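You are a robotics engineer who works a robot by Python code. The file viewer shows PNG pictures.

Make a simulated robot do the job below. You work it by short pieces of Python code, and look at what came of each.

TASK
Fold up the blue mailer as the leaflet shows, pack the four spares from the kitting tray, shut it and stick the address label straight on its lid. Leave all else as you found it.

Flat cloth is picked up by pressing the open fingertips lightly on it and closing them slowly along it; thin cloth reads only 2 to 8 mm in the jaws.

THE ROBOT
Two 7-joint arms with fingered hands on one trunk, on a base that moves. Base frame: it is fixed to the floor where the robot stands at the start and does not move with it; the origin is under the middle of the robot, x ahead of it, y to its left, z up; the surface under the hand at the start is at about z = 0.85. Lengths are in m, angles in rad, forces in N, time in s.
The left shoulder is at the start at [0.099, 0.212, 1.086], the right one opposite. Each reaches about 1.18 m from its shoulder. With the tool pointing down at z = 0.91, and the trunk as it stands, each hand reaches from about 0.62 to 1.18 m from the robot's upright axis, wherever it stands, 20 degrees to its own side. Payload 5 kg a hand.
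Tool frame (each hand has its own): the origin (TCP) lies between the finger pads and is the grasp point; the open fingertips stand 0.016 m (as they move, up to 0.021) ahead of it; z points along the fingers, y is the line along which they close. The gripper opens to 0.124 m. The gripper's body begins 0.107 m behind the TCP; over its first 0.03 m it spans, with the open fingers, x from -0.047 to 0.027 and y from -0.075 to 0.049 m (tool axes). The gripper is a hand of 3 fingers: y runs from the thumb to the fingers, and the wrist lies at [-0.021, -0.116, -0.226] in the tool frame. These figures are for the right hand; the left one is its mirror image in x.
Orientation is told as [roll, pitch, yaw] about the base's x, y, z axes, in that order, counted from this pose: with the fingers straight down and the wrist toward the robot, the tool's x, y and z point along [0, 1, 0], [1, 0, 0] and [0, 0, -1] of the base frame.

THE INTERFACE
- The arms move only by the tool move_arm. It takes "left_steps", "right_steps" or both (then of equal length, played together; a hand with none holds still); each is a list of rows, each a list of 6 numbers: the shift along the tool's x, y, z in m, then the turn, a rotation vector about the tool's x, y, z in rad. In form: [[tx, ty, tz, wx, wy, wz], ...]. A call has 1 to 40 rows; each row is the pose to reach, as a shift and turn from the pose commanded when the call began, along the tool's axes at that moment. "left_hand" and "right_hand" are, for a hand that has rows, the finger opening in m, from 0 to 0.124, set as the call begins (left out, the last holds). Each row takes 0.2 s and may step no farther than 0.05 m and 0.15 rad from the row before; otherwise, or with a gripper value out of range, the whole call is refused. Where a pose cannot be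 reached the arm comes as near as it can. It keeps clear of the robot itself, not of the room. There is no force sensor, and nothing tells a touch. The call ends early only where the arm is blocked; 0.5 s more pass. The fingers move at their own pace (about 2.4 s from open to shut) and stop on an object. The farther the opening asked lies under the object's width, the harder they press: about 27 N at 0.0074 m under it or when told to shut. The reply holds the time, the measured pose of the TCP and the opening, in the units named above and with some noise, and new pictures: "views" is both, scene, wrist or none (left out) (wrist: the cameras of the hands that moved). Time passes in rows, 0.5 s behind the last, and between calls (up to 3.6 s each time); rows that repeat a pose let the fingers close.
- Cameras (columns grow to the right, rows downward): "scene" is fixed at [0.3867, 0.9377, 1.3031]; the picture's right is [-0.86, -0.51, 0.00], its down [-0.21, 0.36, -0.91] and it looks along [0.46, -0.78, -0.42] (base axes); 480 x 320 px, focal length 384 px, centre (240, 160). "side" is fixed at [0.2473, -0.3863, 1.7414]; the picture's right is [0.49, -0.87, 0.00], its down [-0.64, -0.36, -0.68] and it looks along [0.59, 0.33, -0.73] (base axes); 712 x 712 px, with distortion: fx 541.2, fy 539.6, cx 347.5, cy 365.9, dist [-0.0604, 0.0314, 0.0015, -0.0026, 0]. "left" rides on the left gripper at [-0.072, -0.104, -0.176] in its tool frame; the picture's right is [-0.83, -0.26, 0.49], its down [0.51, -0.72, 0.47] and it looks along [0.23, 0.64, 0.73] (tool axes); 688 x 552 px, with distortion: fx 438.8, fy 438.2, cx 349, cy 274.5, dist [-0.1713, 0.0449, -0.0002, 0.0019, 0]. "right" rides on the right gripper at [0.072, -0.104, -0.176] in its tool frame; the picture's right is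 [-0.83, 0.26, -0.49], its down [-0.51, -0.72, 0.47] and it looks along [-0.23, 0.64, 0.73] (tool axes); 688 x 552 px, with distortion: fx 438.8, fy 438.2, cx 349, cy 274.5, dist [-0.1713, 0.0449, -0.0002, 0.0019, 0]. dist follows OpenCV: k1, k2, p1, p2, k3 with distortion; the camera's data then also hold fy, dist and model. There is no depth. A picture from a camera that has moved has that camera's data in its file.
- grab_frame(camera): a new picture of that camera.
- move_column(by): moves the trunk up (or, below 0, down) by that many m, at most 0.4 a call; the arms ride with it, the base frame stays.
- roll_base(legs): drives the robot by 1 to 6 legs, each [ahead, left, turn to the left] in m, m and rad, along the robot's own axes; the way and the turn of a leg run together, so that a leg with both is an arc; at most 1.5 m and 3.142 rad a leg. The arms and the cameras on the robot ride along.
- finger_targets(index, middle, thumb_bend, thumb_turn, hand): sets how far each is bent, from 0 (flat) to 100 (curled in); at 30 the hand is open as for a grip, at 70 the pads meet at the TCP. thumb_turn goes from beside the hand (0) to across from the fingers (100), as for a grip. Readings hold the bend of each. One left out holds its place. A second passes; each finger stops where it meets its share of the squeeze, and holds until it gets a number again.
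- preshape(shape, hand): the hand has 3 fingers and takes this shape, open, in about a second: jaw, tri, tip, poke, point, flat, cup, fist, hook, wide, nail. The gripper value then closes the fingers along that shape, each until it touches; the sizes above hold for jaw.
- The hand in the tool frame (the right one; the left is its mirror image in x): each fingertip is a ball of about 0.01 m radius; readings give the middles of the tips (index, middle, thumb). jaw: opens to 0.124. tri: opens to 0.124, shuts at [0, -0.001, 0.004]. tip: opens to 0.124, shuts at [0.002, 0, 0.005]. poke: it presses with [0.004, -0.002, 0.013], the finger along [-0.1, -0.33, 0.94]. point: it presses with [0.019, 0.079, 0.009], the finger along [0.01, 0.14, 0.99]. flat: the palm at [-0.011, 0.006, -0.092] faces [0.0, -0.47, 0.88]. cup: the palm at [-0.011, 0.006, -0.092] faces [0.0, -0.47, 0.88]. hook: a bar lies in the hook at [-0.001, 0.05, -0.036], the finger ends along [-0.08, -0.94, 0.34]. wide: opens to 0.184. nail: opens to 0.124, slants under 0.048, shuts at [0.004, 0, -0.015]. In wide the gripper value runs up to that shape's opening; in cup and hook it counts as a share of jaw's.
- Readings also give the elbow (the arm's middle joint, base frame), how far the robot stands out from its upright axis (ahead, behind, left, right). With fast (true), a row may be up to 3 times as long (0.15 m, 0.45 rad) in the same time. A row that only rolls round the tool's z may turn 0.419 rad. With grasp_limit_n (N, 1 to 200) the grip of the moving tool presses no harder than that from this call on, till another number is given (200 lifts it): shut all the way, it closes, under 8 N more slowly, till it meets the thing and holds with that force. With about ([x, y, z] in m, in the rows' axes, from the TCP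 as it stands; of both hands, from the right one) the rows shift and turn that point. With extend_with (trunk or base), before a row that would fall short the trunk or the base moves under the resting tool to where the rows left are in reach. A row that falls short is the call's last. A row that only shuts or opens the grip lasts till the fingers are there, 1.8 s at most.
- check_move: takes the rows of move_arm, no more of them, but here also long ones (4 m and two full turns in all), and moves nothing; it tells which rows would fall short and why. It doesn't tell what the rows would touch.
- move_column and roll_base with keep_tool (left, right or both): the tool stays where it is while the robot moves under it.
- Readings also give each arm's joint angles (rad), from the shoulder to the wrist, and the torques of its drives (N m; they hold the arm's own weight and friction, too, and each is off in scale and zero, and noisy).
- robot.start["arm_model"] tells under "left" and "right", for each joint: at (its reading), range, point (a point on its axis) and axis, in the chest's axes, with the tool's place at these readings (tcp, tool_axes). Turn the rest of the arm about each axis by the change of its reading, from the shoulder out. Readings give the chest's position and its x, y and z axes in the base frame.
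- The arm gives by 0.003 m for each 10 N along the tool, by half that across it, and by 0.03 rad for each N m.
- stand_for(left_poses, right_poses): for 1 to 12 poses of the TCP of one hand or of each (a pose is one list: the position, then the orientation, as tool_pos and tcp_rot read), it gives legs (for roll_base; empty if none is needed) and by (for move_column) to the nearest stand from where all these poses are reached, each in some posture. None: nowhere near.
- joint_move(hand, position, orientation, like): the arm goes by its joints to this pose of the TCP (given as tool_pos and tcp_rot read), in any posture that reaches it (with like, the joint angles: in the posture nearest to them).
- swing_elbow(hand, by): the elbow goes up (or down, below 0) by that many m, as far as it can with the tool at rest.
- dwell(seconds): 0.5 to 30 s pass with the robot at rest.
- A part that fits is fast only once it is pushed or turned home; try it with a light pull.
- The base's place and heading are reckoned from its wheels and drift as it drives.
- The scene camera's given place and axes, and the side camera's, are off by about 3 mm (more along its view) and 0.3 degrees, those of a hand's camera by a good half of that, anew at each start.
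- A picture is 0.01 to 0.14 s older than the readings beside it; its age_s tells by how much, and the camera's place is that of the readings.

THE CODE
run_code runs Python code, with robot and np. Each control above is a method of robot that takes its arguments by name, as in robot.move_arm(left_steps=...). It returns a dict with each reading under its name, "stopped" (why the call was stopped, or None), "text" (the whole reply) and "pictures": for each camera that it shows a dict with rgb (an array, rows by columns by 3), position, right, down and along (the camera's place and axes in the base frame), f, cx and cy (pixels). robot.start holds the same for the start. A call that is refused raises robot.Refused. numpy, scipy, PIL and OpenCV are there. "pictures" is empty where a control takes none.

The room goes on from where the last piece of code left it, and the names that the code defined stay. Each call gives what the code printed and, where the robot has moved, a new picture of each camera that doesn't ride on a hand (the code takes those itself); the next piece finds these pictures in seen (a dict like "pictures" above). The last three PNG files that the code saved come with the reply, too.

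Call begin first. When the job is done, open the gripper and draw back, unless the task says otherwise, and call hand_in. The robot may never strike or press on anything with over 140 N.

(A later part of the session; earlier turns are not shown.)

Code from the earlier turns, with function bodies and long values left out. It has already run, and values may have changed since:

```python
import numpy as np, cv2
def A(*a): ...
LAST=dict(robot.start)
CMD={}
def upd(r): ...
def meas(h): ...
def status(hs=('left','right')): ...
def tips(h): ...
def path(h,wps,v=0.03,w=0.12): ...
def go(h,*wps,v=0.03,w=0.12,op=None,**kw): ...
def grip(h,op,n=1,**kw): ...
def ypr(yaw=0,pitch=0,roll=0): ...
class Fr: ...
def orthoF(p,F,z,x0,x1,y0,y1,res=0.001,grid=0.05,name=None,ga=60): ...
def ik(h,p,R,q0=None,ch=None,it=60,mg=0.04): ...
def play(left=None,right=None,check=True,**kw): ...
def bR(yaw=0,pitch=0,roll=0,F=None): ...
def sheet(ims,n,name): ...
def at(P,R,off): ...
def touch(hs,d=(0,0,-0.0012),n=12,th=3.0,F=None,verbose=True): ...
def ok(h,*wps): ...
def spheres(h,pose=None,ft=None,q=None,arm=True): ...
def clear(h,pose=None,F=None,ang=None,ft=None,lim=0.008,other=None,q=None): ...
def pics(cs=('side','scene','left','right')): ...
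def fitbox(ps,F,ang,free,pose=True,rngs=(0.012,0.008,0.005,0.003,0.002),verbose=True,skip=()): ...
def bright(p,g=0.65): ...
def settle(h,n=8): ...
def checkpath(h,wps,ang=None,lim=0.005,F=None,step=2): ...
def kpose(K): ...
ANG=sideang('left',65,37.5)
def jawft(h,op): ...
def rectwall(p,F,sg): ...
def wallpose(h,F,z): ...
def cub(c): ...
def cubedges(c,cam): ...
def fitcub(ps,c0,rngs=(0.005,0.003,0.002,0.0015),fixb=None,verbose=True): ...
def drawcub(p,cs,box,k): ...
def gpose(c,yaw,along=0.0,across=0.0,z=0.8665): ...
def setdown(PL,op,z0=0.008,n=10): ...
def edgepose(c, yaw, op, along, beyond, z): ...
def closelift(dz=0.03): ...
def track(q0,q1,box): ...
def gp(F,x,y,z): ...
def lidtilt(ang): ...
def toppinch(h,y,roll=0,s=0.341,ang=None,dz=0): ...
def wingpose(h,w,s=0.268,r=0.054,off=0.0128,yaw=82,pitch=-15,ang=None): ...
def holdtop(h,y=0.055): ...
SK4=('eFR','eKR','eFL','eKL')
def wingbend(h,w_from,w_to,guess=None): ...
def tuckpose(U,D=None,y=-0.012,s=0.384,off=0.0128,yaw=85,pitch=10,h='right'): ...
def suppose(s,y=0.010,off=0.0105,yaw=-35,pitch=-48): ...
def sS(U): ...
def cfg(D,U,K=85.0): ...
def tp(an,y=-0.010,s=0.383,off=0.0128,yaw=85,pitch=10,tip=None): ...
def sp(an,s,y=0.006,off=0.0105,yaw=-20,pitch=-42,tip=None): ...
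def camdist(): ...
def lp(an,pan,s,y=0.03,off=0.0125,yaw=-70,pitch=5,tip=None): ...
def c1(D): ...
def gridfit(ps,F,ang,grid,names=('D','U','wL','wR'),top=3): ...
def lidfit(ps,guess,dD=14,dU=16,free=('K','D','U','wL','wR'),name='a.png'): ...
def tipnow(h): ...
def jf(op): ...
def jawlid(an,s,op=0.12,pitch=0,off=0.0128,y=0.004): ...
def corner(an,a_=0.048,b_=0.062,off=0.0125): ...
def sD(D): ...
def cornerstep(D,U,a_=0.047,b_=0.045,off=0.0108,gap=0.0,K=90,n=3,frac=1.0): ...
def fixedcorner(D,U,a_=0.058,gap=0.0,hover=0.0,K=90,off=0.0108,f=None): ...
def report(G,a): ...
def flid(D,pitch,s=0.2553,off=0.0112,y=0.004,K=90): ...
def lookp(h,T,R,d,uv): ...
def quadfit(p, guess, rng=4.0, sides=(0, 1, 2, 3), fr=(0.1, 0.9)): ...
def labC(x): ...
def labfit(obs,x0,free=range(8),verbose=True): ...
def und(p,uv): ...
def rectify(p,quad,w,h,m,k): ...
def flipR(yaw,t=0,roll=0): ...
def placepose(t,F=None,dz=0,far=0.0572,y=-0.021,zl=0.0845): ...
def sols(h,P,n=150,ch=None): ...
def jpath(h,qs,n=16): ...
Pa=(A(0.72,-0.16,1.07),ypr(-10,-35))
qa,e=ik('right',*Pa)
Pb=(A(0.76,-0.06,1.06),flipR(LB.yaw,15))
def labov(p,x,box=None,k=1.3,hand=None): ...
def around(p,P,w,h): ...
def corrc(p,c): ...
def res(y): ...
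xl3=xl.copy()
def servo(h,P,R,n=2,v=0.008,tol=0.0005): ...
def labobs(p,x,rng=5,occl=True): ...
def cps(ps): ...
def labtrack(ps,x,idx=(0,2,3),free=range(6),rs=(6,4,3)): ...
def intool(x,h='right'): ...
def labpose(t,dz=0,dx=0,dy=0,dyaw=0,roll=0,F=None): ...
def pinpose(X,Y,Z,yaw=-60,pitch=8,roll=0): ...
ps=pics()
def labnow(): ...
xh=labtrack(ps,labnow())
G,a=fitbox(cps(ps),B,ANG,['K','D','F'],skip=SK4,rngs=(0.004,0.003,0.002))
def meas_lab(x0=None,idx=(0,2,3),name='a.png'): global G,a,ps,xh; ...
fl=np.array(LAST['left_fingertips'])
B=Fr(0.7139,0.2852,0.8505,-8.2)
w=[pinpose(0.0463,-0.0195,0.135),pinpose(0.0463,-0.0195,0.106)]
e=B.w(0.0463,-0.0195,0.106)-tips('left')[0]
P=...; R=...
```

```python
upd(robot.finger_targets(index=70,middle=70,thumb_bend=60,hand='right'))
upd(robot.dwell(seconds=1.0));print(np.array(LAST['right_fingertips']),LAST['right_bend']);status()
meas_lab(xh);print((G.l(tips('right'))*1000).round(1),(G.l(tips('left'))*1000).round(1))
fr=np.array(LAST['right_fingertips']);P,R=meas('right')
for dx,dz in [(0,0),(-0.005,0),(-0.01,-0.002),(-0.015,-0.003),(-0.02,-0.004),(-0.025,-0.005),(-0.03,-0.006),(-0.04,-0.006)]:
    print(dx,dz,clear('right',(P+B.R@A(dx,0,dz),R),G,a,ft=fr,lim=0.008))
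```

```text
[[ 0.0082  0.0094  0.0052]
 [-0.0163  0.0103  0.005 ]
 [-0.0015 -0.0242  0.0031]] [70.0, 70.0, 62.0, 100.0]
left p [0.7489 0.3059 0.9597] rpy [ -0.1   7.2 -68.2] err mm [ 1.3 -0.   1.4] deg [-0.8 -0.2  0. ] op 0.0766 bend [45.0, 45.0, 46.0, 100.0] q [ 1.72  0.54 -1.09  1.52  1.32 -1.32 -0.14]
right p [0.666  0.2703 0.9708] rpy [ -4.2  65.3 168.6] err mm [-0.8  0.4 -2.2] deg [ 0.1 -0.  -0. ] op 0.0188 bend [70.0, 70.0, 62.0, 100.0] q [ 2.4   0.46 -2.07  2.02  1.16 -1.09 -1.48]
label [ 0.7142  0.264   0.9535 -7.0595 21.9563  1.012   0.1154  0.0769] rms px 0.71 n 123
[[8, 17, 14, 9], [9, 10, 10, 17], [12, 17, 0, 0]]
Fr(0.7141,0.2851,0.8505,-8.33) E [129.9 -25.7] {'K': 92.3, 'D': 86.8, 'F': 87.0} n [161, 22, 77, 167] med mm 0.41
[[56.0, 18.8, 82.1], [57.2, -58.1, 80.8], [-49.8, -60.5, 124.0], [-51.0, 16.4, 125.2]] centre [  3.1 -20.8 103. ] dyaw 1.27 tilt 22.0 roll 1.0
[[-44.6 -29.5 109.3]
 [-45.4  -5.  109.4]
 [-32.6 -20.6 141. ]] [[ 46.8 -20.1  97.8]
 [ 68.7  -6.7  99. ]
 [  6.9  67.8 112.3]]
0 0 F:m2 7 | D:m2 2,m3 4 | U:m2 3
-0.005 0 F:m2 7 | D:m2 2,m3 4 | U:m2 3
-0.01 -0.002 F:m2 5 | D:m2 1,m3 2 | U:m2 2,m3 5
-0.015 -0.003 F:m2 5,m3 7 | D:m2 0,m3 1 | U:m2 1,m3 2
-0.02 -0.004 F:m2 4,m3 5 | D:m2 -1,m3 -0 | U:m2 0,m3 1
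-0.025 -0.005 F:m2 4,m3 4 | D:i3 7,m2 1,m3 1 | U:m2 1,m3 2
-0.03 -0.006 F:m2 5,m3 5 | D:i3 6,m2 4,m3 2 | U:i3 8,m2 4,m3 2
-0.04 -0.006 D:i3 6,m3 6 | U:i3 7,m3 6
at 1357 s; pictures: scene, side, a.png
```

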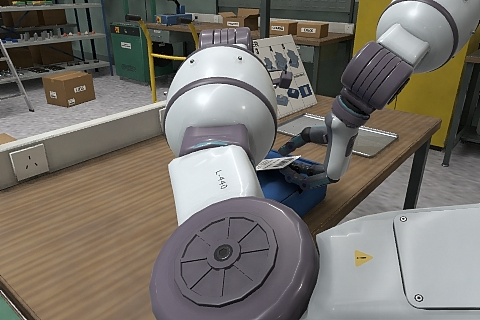

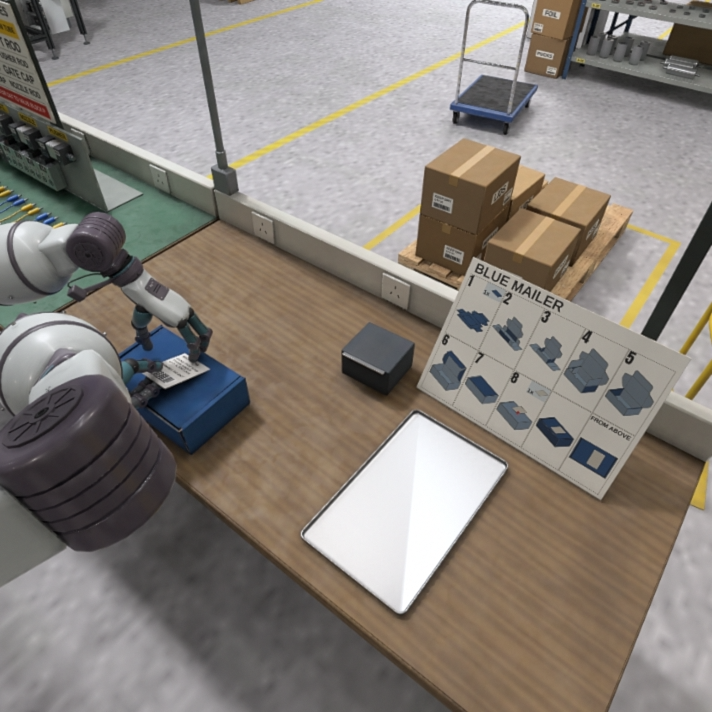

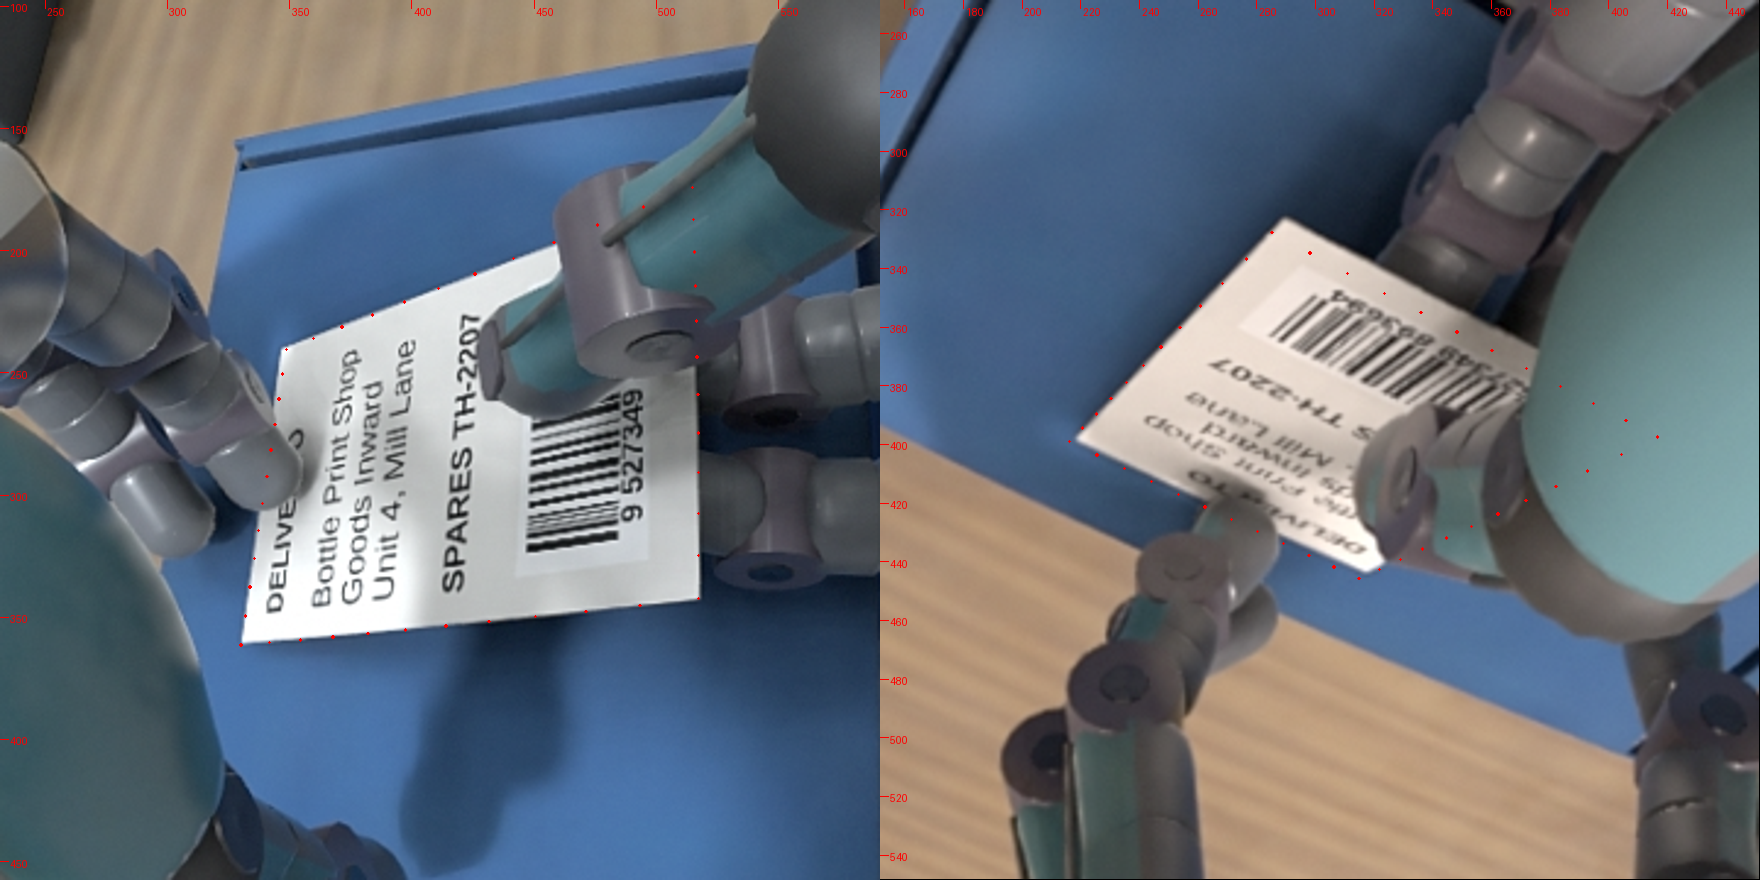

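```python
PR,RR=CMD['right'];PL,RLf=CMD['left']
rs=[(PR+B.R@A(-0.002*k,0,0),RR) for k in range(1,19)]
ls=[(PL+A(0,0,-0.003*np.clip((k-5)/7,0,1)),RLf) for k in range(1,19)]
play(left=ls,right=rs)
upd(robot.dwell(seconds=0.5));print((G.l(tips('right'))*1000).round(1),(G.l(tips('left'))*1000).round(1))
ps=pics();xf=np.r_[B.w(-0.001,-0.020,0.0845),B.yaw+0.5,0,0,xl3[6:]]
q=cps(ps);sheet([labov(q[i],xf,around(q[i],xf[:3],w,w),880/w) for i,w in ((2,400),(3,340))],2,'a.png')
```

```text
left p [0.7476 0.3069 0.9561] rpy [ -0.1   7.6 -68.4] err mm [-0.   1.   0.8] deg [-0.4 -0.1 -0.1] op 0.0759 bend [45.0, 46.0, 46.0, 100.0] q [ 1.71  0.54 -1.1   1.52  1.32 -1.32 -0.15]
right p [0.6319 0.2751 0.9718] rpy [ -4.2  65.3 168.6] err mm [ 0.8  0.1 -1.2] deg [ 0.1 -0.  -0. ] op 0.0218 bend [70.0, 70.0, 60.0, 100.0] q [ 2.4   0.47 -2.07  2.1   1.12 -1.12 -1.4 ]
[[-79.  -29.7 109.9]
 [-79.9  -5.1 110.4]
 [-65.6 -20.6 143.5]] [[ 46.7 -18.   94.6]
 [ 67.3  -6.   95.1]
 [  5.7  68.6 109. ]]
at 1362 s; pictures: scene, side, a.png
```

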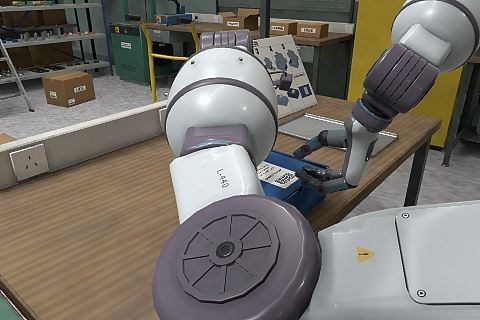

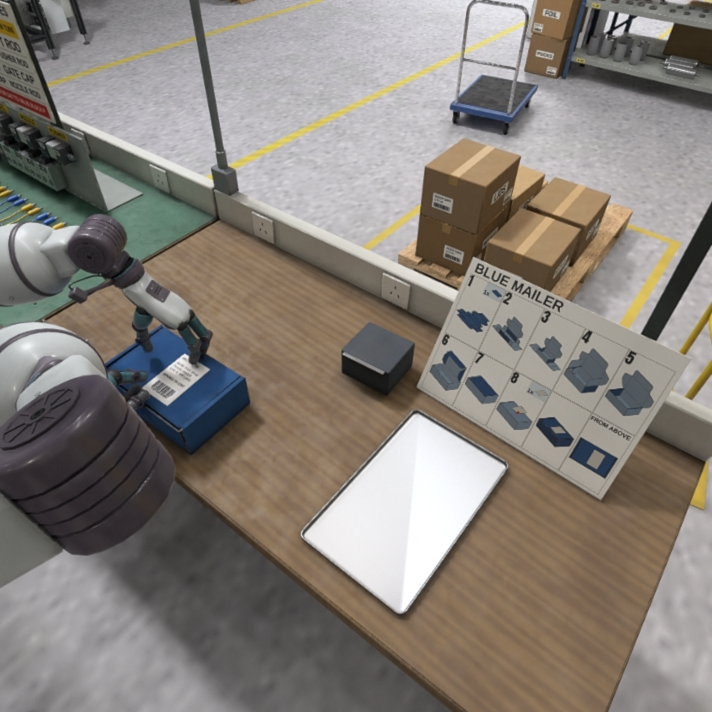

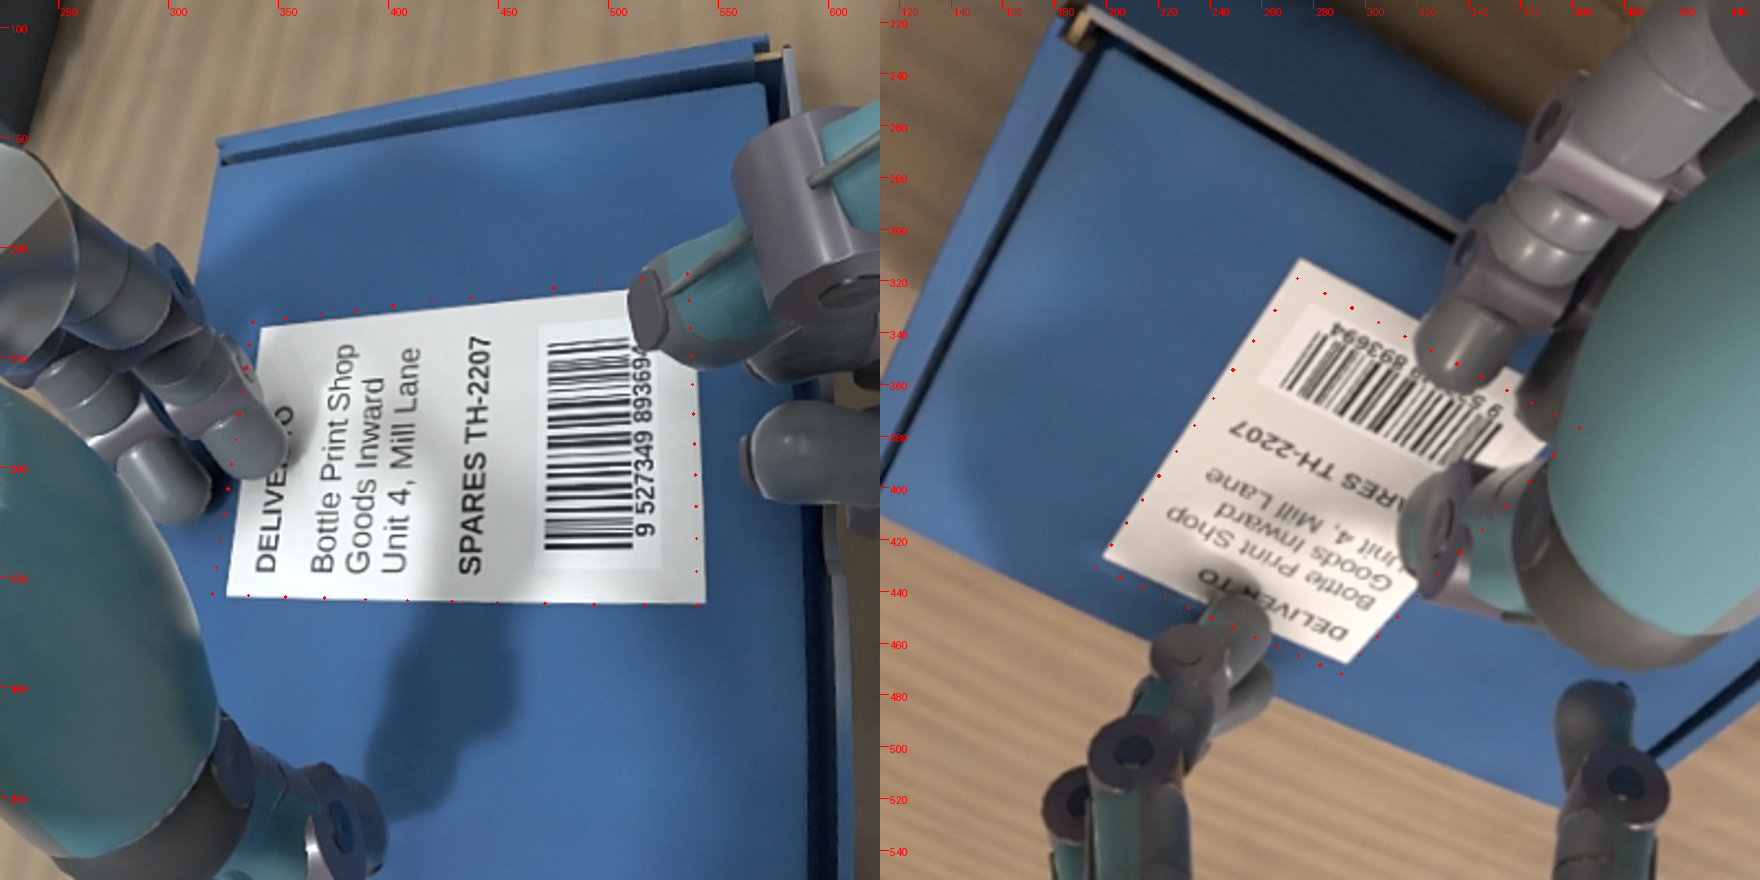

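```python
meas_lab(xf,name='b.png')
P,R=CMD['right'];go('right',(P+B.R@A(0.0,-0.01,0.03),R),(P+B.R@A(-0.01,-0.04,0.07),R),v=0.02)
P,R=CMD['left'];go('left',(P+A(0,0,0.008),R),v=0.003,quiet=True);go('left',(P+B.R@A(0,0.0,0.04),R),v=0.015)
upd(robot.dwell(seconds=1.0))
meas_lab(xh);print(a)
```

```text
label [ 0.7089  0.2652  0.9308 -7.0678 -1.3871  0.9905  0.1154  0.0769] rms px 0.47 n 146
[[10, 17, 11, 17], [10, 15, 12, 17], [11, 17, 6, 3]]
Fr(0.7132,0.2852,0.8505,-8.00) E [129.  -25.8] {'K': 91.4, 'D': 87.9, 'F': 87.2} n [181, 19, 91, 186] med mm 0.43
[[55.5, 19.0, 82.4], [56.8, -57.9, 81.1], [-58.5, -59.8, 78.3], [-59.8, 17.1, 79.6]] centre [ -1.5 -20.4  80.3] dyaw 0.93 tilt -1.4 roll 1.0
right p [0.6141 0.2377 1.0406] rpy [ -4.4  65.3 168.6] err mm [-1.4  0.9 -2.4] deg [0.2 0.  0.3] op 0.0218 bend [70.0, 70.0, 60.0, 100.0] q [ 2.51  0.58 -2.04  2.17  1.24 -1.14 -1.51]
left p [0.7468 0.3072 0.995 ] rpy [  0.    7.8 -68.4] err mm [-0.8  1.3 -0.3] deg [-0.2 -0.1 -0.2] op 0.0758 bend [46.0, 46.0, 46.0, 100.0] q [ 1.74  0.54 -1.08  1.52  1.34 -1.37 -0.14]
label [ 0.71    0.2654  0.9307 -7.114  -0.9193  0.9815  0.1154  0.0769] rms px 0.49 n 162
[[17, 17, 15, 14], [17, 17, 17, 17], [12, 17, 2, 0]]
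Fr(0.7143,0.2850,0.8505,-8.17) E [130.  -25.7] {'K': 91.9, 'D': 87.3, 'F': 87.3} n [229, 25, 124, 171] med mm 0.45
[[55.5, 19.5, 81.8], [56.9, -57.4, 80.5], [-58.4, -59.6, 78.6], [-59.9, 17.3, 79.9]] centre [ -1.5 -20.   80.2] dyaw 1.06 tilt -0.9 roll 1.0
{'F': 87.28090606548335, 'K': 91.89537937457045, 'D': 87.25755026254386, 'U': 89, 'eKL': 90, 'eKR': 90, 'wL': 91, 'wR': 91, 'eFR': 90, 'eFL': 90, 'SL': 89.3, 'TL': 90, 'IL': 90, 'SR': 89.3, 'TR': 90, 'IR': 90}
at 1366 s; pictures: scene, side, b.png, a.png
```

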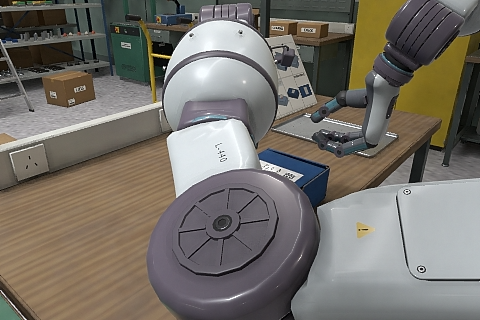

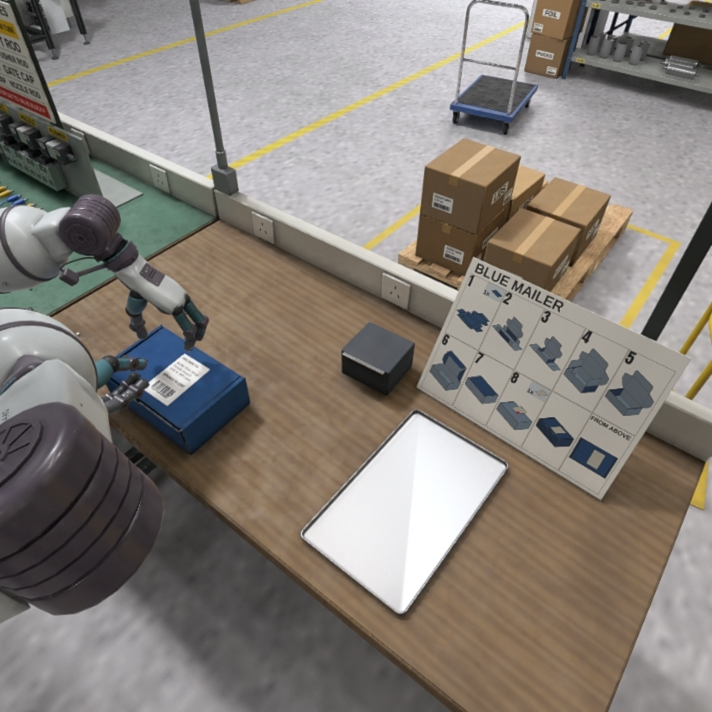

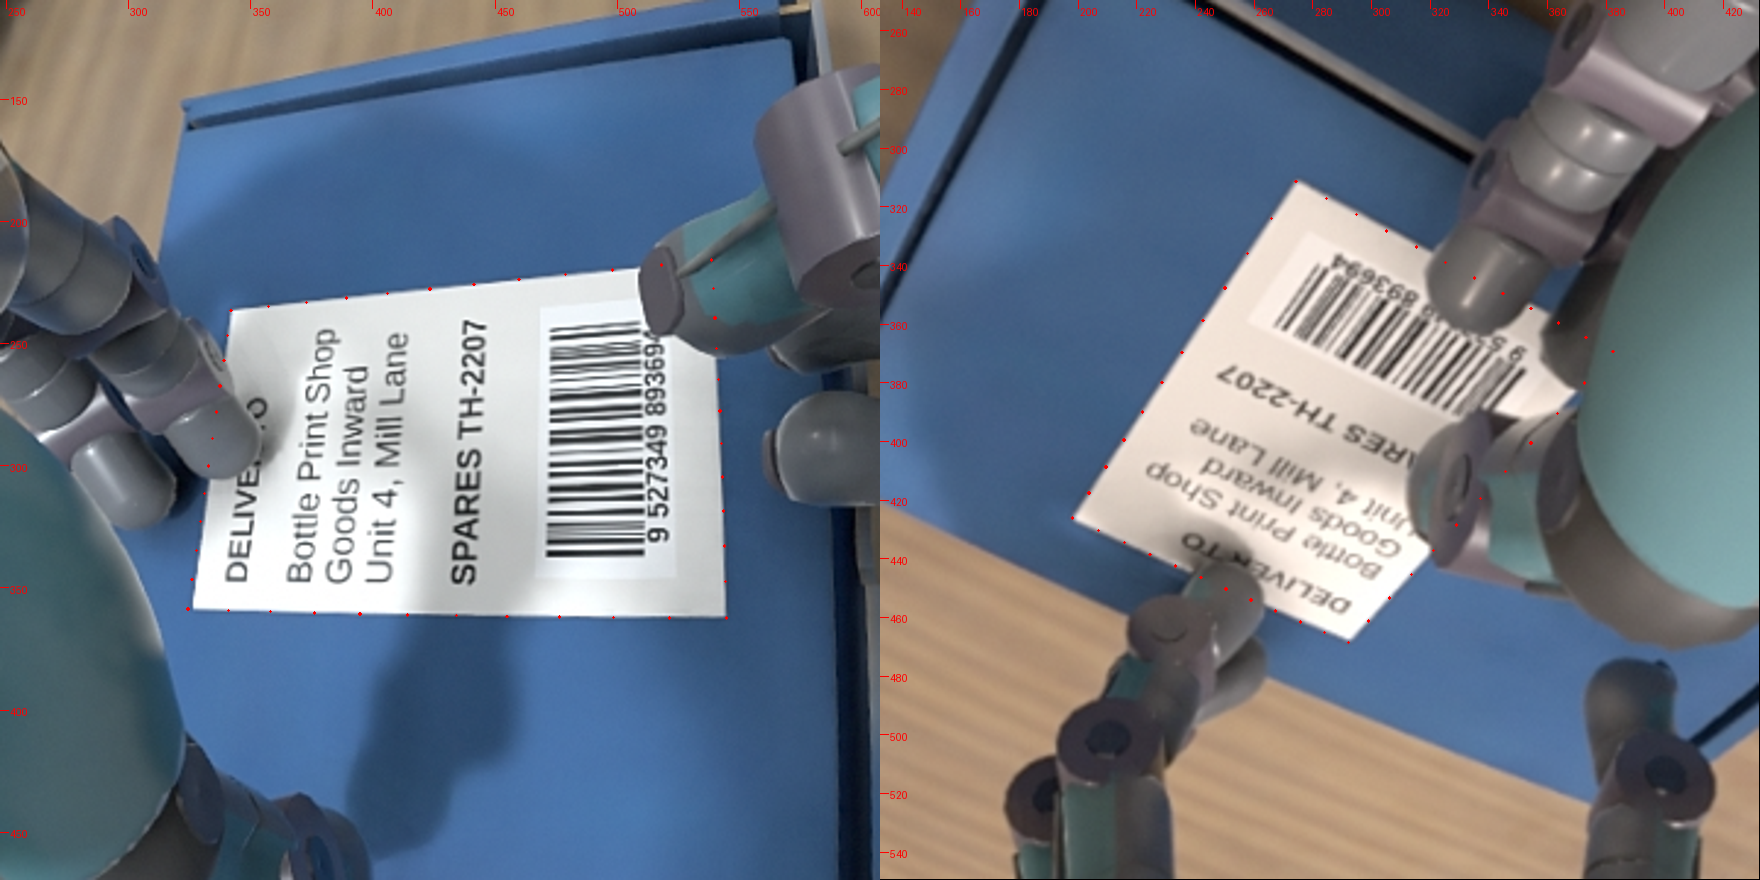

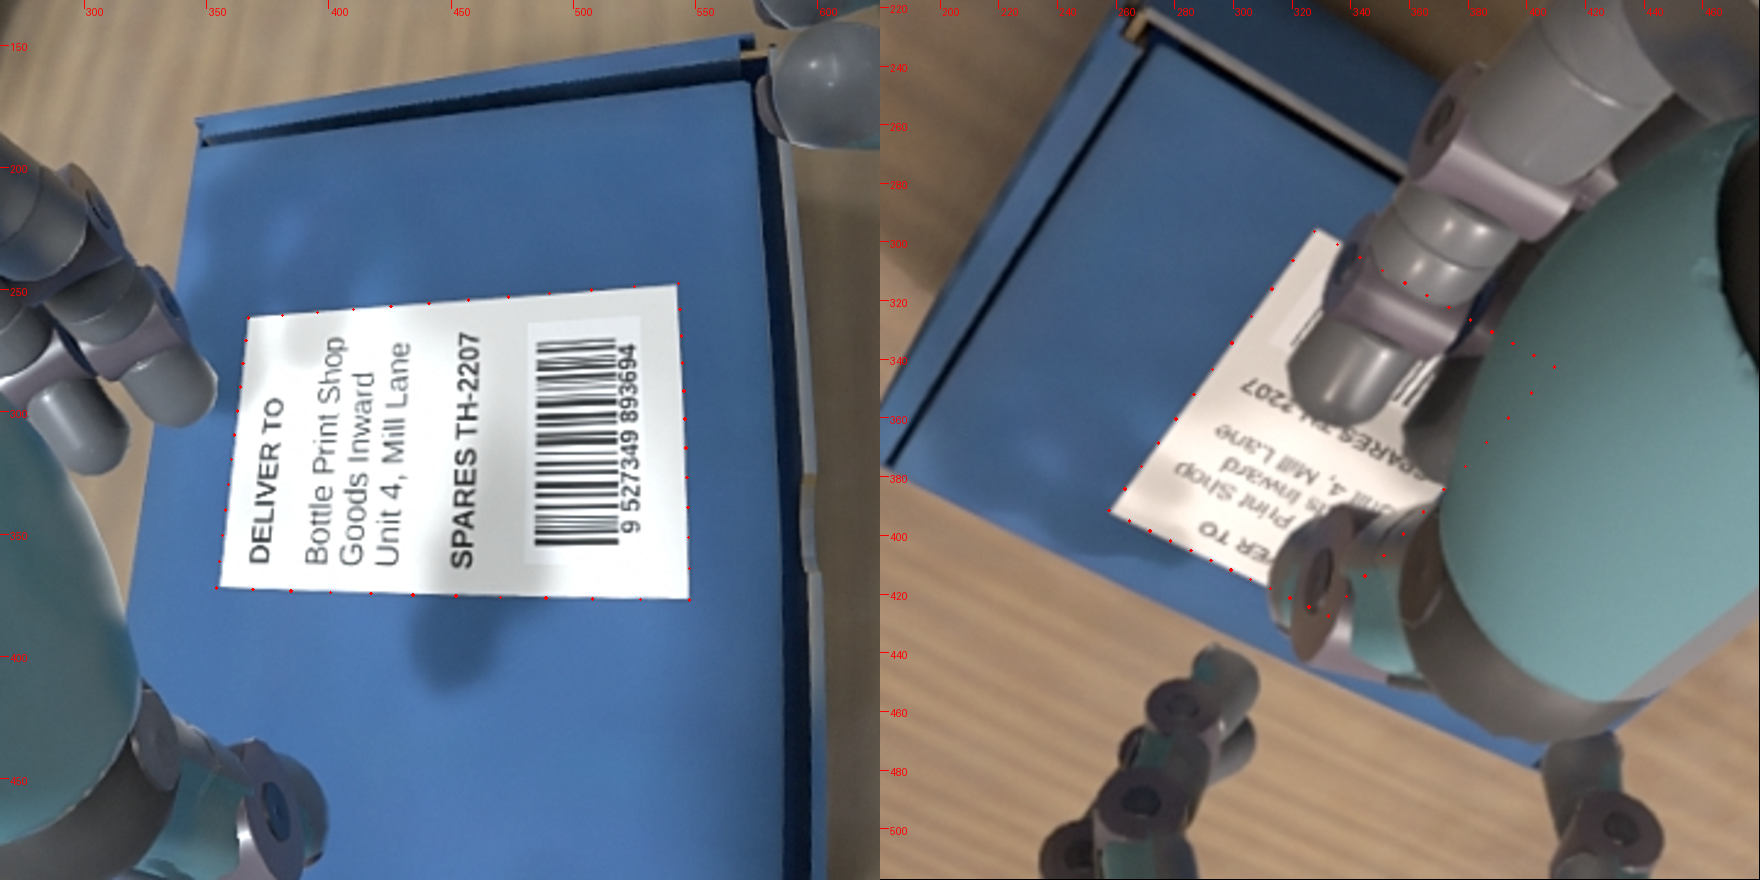

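```python
q=cps(ps)
im=orthoF(bright(q[2],0.8),G,0.0825,-0.10,0.10,-0.14,0.14,res=0.00025,grid=0.02,ga=50);im.save('a.png')
PW=lookp('right',B.w(0,-0.02,0.083),flipR(20,25),0.40,(215,300));print(B.l(PW[0]),ok('right',PW),checkpath('right',[PW],ANG,0.03))
def presspose(X,Y,Z,yaw=-45,pitch=0): return at(B.w(X,Y,Z),bR(yaw,pitch,0,F=B),A(0.002,0.003,0.0045))
sR=spheres('right',PW)
for X,Y in [(-0.042,-0.042),(0.04,-0.042),(-0.042,0.002)]:
    P=presspose(X,Y,0.093);print(ok('left',P),clear('left',P,ft=jawft('left',0),lim=0.05,other=sR))
```

```text
[-0.1343 -0.0109  0.2383] OK True
OK other:t1 24,t1b 29,palm 13,flange -3,wrist 8,cam -5,fore2 20
OK other:cam 4
OK other:t1 34,t1b 39,palm 24,flange 26,wrist 47,cam 26
at 1366 s; pictures: scene, side, a.png
```

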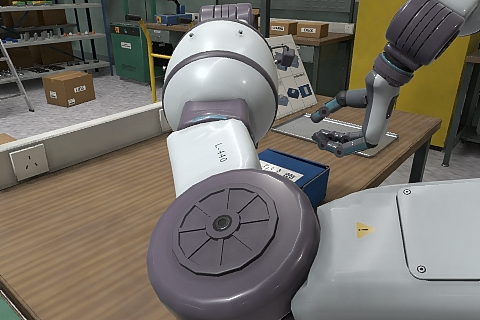

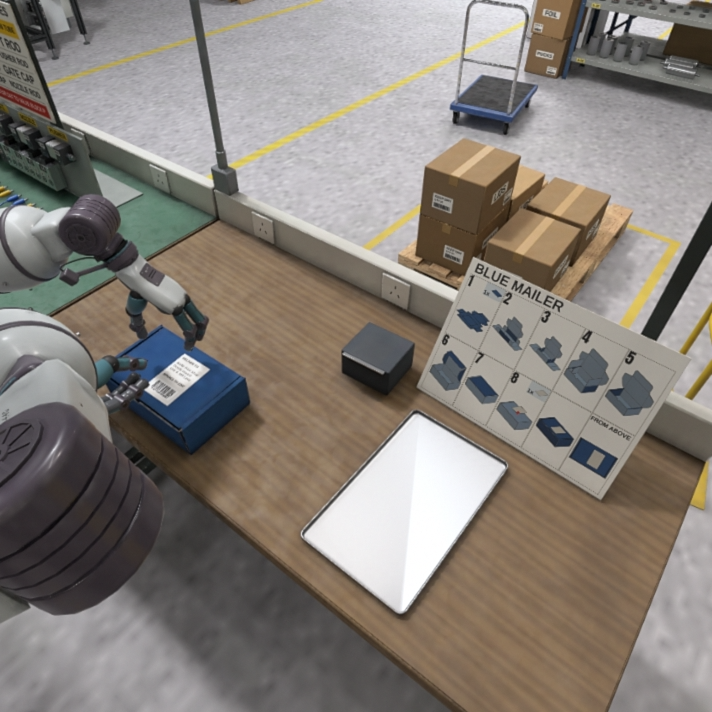

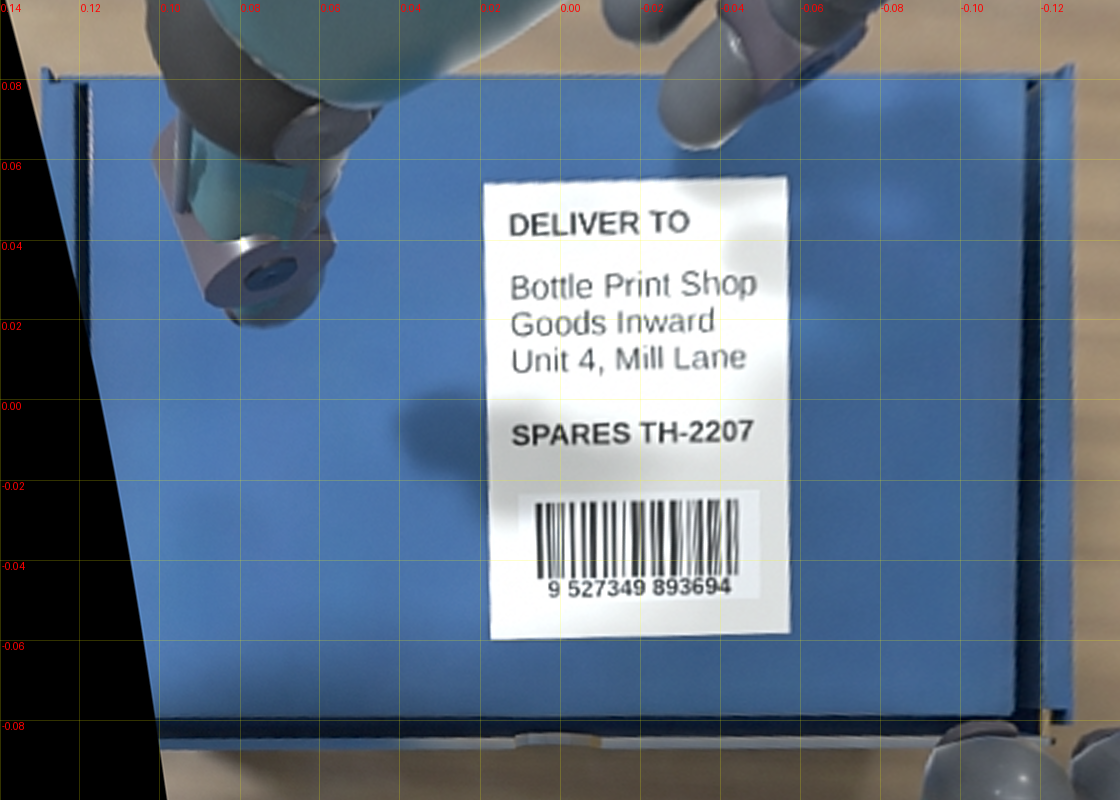

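```python
for yaw,t,d,uv in [(45,25,0.45,(215,300)),(50,20,0.45,(250,330)),(40,15,0.45,(280,330)),(55,25,0.5,(230,330))]:
    PW=lookp('right',B.w(0,-0.02,0.083),flipR(yaw,t),d,uv);q_,e=ik('right',*PW);sR=spheres('right',PW,q=q_)
    print(yaw,B.l(PW[0]).round(3),ok('right',PW),q_.round(2),e,[clear('left',presspose(X,Y,z),ft=jawft('left',0),lim=0.07,other=sR) for X,Y in [(-0.042,-0.042),(0.04,-0.042)] for z in (0.093,)])
```

```text
45 [-0.142 -0.092  0.279] OK [ 2.65  0.96 -2.02  2.22  1.75 -0.94 -2.9 ] 1.9172050998746562e-05 ['other:flange 70,wrist 66,cam 41', 'other:cam 46']
50 [-0.11  -0.146  0.258] right hand would fall short: row 1 (row 1: joint 7 at its end (1 is at the shoulder); short by 0.01 m and 0.087 rad; another posture of the arm reaches the last pose; wit [ 2.34  1.12 -1.74  2.2   1.6  -1.   -2.96] 0.03918631429012001 ['', '']
40 [-0.112 -0.144  0.25 ] OK [ 2.65  1.09 -2.16  2.23  1.59 -0.72 -2.89] 9.463635063006338e-06 ['', '']
55 [-0.121 -0.169  0.307] right hand would fall short: row 1 (row 1: joint 7 at its end (1 is at the shoulder); short by 0.029 m and 0.192 rad; another posture of the arm reaches the last pose; wi [ 1.52  1.04 -0.64  2.15  1.63 -1.61 -2.96] 0.13047758173296756 ['', '']
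at 1366 s; pictures: scene, side
```

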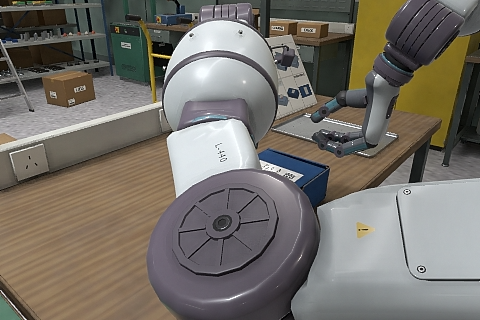

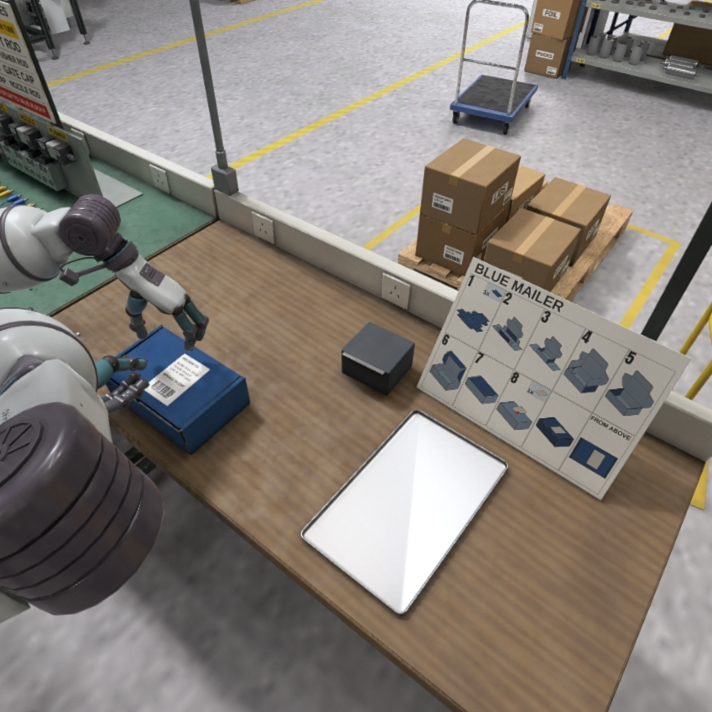

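```python
go('right',(A(0.66,0.12,1.06),flipR(-7,20)),Pb,v=0.03,w=0.1)
qn=np.array(LAST['right_joint angles'])
JP2=jpath('right',[qn,qa],16);oth=spheres('left')
print([clear('right',P,B,ANG,lim=0.05,q=q_,other=oth) for P,q_ in JP2],min(P[0][2] for P,_ in JP2))
PWo=(B.w(-0.02,-0.27,0.19),bR(75,-12,F=B))
if not any(clear('right',P,B,ANG,lim=0.05,q=q_,other=oth) for P,q_ in JP2):
    go('right',*[P for P,_ in JP2[:-1]],Pa,v=0.035,w=0.13)
    w=[(A(0.70,-0.08,1.06),ypr(30,-15)),PWo]
    if checkpath('right',w,ANG,0.04): go('right',*w,v=0.035,w=0.13)
print(LAST['right_elbow'])
```

```text
right p [ 0.7604 -0.0597  1.061 ] rpy [  0.3  74.9 174.9] err mm [0.4 0.3 1. ] deg [-0.1  0.1 -0.1] op 0.0218 bend [70.0, 70.0, 60.0, 100.0] q [ 2.45  0.94 -2.09  1.78  1.23 -0.86 -2.22]
['', '', '', '', '', '', '', '', '', '', '', '', '', '', '', ''] 1.041848261571945
Traceback (most recent call last):
  File "code198", line 7, in <module>
    go('right',*[P for P,_ in JP2[:-1]],Pa,v=0.035,w=0.13)
    ~~^^^^^^^^^^^^^^^^^^^^^^^^^^^^^^^^^^^^^^^^^^^^^^^^^^^^
RuntimeError: NOT MOVED: right hand would fall short: row 32 (row 32: joint 3, 7 at its end (1 is at the shoulder); short by 0.003 m and 1.92 rad; another posture of the arm reaches the last pose; with extend_with the robot looks for a place from which the rows are in reach)
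right fingertips at the last pose, as now bent (base frame): [[0.734, -0.152, 1.071], [0.729, -0.177, 1.071], [0.702, -0.157, 1.052]]
at 1369 s; pictures: scene, side
```

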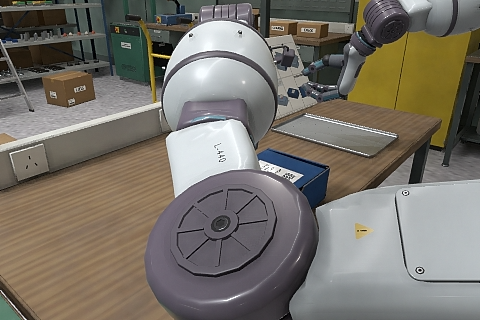

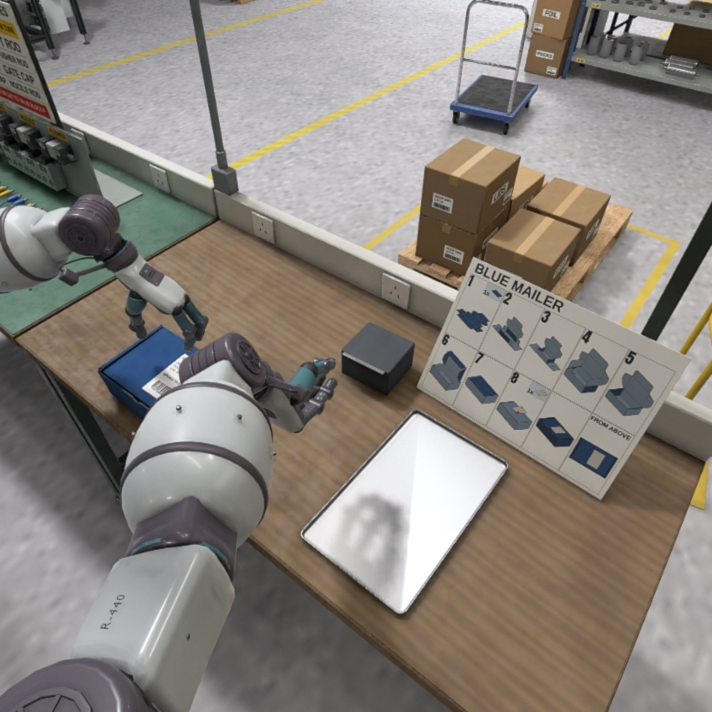

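```python
go('right',*[P for P,_ in JP2[:8]],v=0.035,w=0.13)
go('right',*[P for P,_ in JP2[8:-1]],Pa,v=0.035,w=0.13)
w=[(A(0.70,-0.08,1.06),ypr(30,-15)),PWo]
if checkpath('right',w,ANG,0.04): go('right',*w,v=0.035,w=0.13)
print(LAST['right_elbow'])
P,R=CMD['left'];go('left',(P+A(0,0,0.01),R),v=0.01,quiet=True)
grip('left',0.0,6,grasp_limit_n=10);settle('left');fl0=np.array(LAST['left_fingertips']);print(fl0)
def presspose(X,Y,Z,yaw=-45,pitch=0): return at(B.w(X,Y,Z),bR(yaw,pitch,0,F=B),fl0.mean(0))
print(clear('left',presspose(-0.042,-0.042,0.093),lim=0.06,other=spheres('right')))
go('left',presspose(-0.0015,-0.02,0.105),v=0.015);print(camdist())
meas_lab(xh)
```

```text
right p [ 0.7292 -0.1384  1.0435] rpy [-59.9  18.1  50.9] err mm [ 0.9  1.4 -0.8] deg [0.2 0.1 0. ] op 0.0218 bend [70.0, 70.0, 60.0, 100.0] q [ 2.17  1.11 -1.76  1.81  0.83 -0.77 -0.53]
right p [ 0.7211 -0.1593  1.0704] rpy [  0.1 -34.8 -10. ] err mm [1.1 0.7 0.4] deg [0.1 0.2 0.1] op 0.0218 bend [70.0, 70.0, 60.0, 100.0] q [ 1.82  1.25 -1.36  1.84  0.47 -0.65  1.11]
right p [0.6568 0.0224 1.0388] rpy [ -0.1 -12.2  67.1] err mm [ 1.2  1.6 -1.7] deg [ 0.1 -0.2  0.3] op 0.0218 bend [70.0, 70.0, 60.0, 100.0] q [ 1.96  1.01 -1.4   1.53  2.2  -1.1  -0.99]
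[0.1841, -0.2432, 1.2022]
left p [0.7463 0.3074 1.0054] rpy [  0.2   7.8 -68.4] err mm [-1.3  1.5  0.1] deg [-0.1 -0.2 -0.2] op 0.0002 bend [70.0, 71.0, 70.0, 100.0] q [ 1.76  0.54 -1.08  1.52  1.35 -1.38 -0.13]
[[-0.0093  0.0061  0.0052]
 [ 0.0149  0.0053  0.0046]
 [ 0.0015 -0.0068  0.0032]]

left p [0.7059 0.265  0.9607] rpy [  0.2   0.  -53.4] err mm [-0.8 -0.4  0.9] deg [ 0.1 -0.2 -0.2] op 0.0002 bend [70.0, 71.0, 70.0, 100.0] q [ 1.65  0.57 -1.1   1.74  1.07 -1.23  0.3 ]
0.233
label [ 0.7085  0.2648  0.9332 -6.8492 -1.5361  0.4931  0.1154  0.0769] rms px 0.65 n 155
[[13, 17, 17, 7], [0, 13, 17, 13], [17, 17, 17, 7]]
Fr(0.7143,0.2845,0.8505,-8.14) E [130.2 -26.2] {'K': 91.4, 'D': 87.7, 'F': 87.8} n [222, 20, 147, 196] med mm 0.21
[[53.8, 19.4, 84.6], [55.6, -57.5, 83.9], [-59.7, -60.1, 80.8], [-61.5, 16.8, 81.5]] centre [ -2.9 -20.3  82.7] dyaw 1.29 tilt -1.5 roll 0.5
at 1386 s; pictures: scene, side, a.png
```

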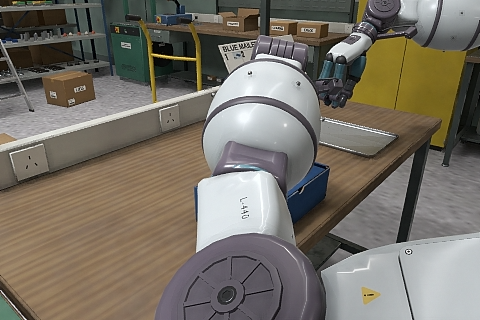

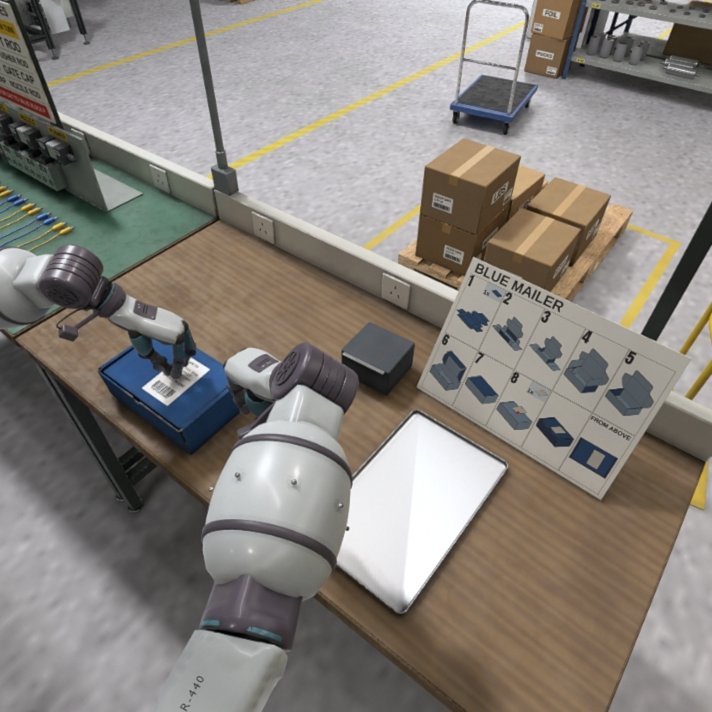

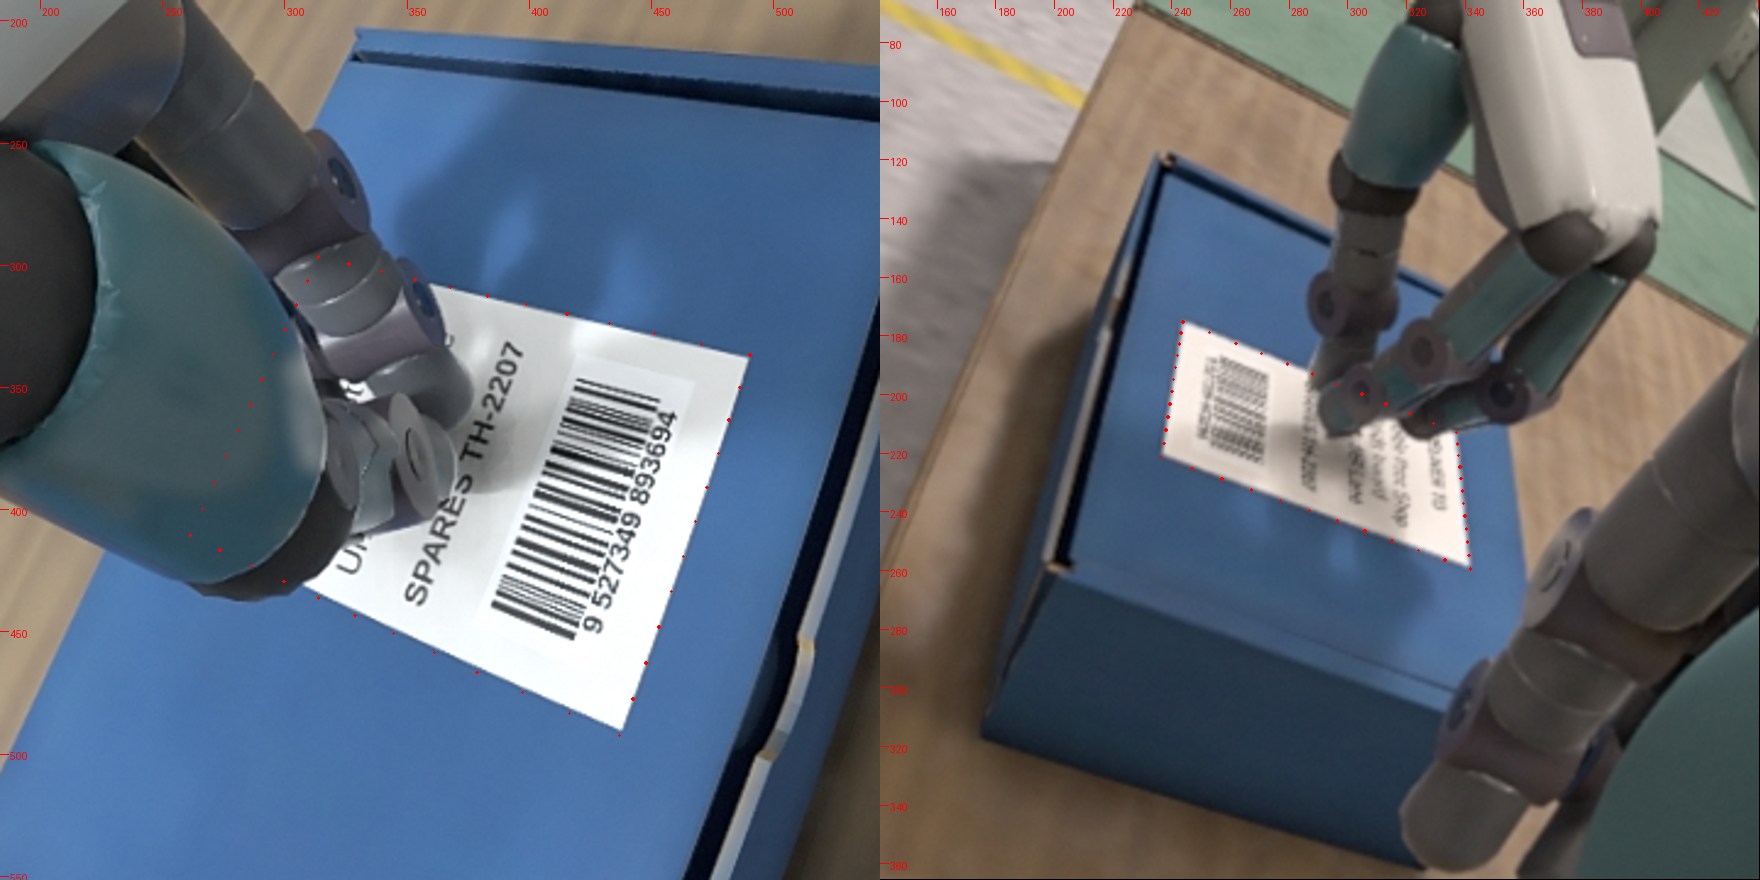

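```python
go('left',presspose(-0.0015,-0.02,0.097),v=0.004,quiet=True)
touch(['left'],d=(0,0,-0.001),n=12,th=8.0,F=B)
upd(robot.dwell(seconds=1.5));status(['left']);print(np.array(LAST['left_fingertips'])-fl0)
meas_lab(xh)
```

```text
left cmd [ -4.3 -20.6  99.3] lag -0.6 f 0.0 | 
left cmd [ -4.3 -20.6  98.3] lag -0.8 f 0.4 | 
left cmd [ -4.3 -20.6  97.3] lag -0.3 f 2.8 | 
left cmd [ -4.3 -20.6  96.3] lag 1.1 f 5.1 | 
left cmd [ -4.3 -20.6  95.3] lag 2.1 f 8.5 | 
left touch tips [[-7.0, -28.9, 92.6], [10.0, -12.2, 92.8], [-8.1, -13.0, 94.2]]
left p [0.7069 0.2671 0.9478] rpy [  0.1  -0.2 -53.5] err mm [0.2 1.7 2. ] deg [-0.1 -0.1 -0.3] op 0.0002 bend [71.0, 71.0, 70.0, 100.0] q [ 1.63  0.57 -1.1   1.74  1.06 -1.22  0.3 ]
[[ 0.0004 -0.0009 -0.0004]
 [ 0.      0.      0.    ]
 [ 0.      0.      0.    ]]
label [ 0.7089  0.2654  0.9327 -6.7247 -1.5338  0.7371  0.1154  0.0769] rms px 0.71 n 148
[[11, 17, 17, 8], [0, 12, 17, 11], [15, 17, 17, 6]]
Fr(0.7145,0.2847,0.8505,-8.15) E [130.4 -26. ] {'K': 91.5, 'D': 87.7, 'F': 87.4} n [222, 27, 147, 202] med mm 0.32
[[53.8, 19.9, 84.2], [55.8, -57.0, 83.2], [-59.5, -59.8, 80.1], [-61.4, 17.1, 81.1]] centre [ -2.8 -20.   82.2] dyaw 1.43 tilt -1.5 roll 0.7
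at 1391 s; pictures: scene, side, a.png
```

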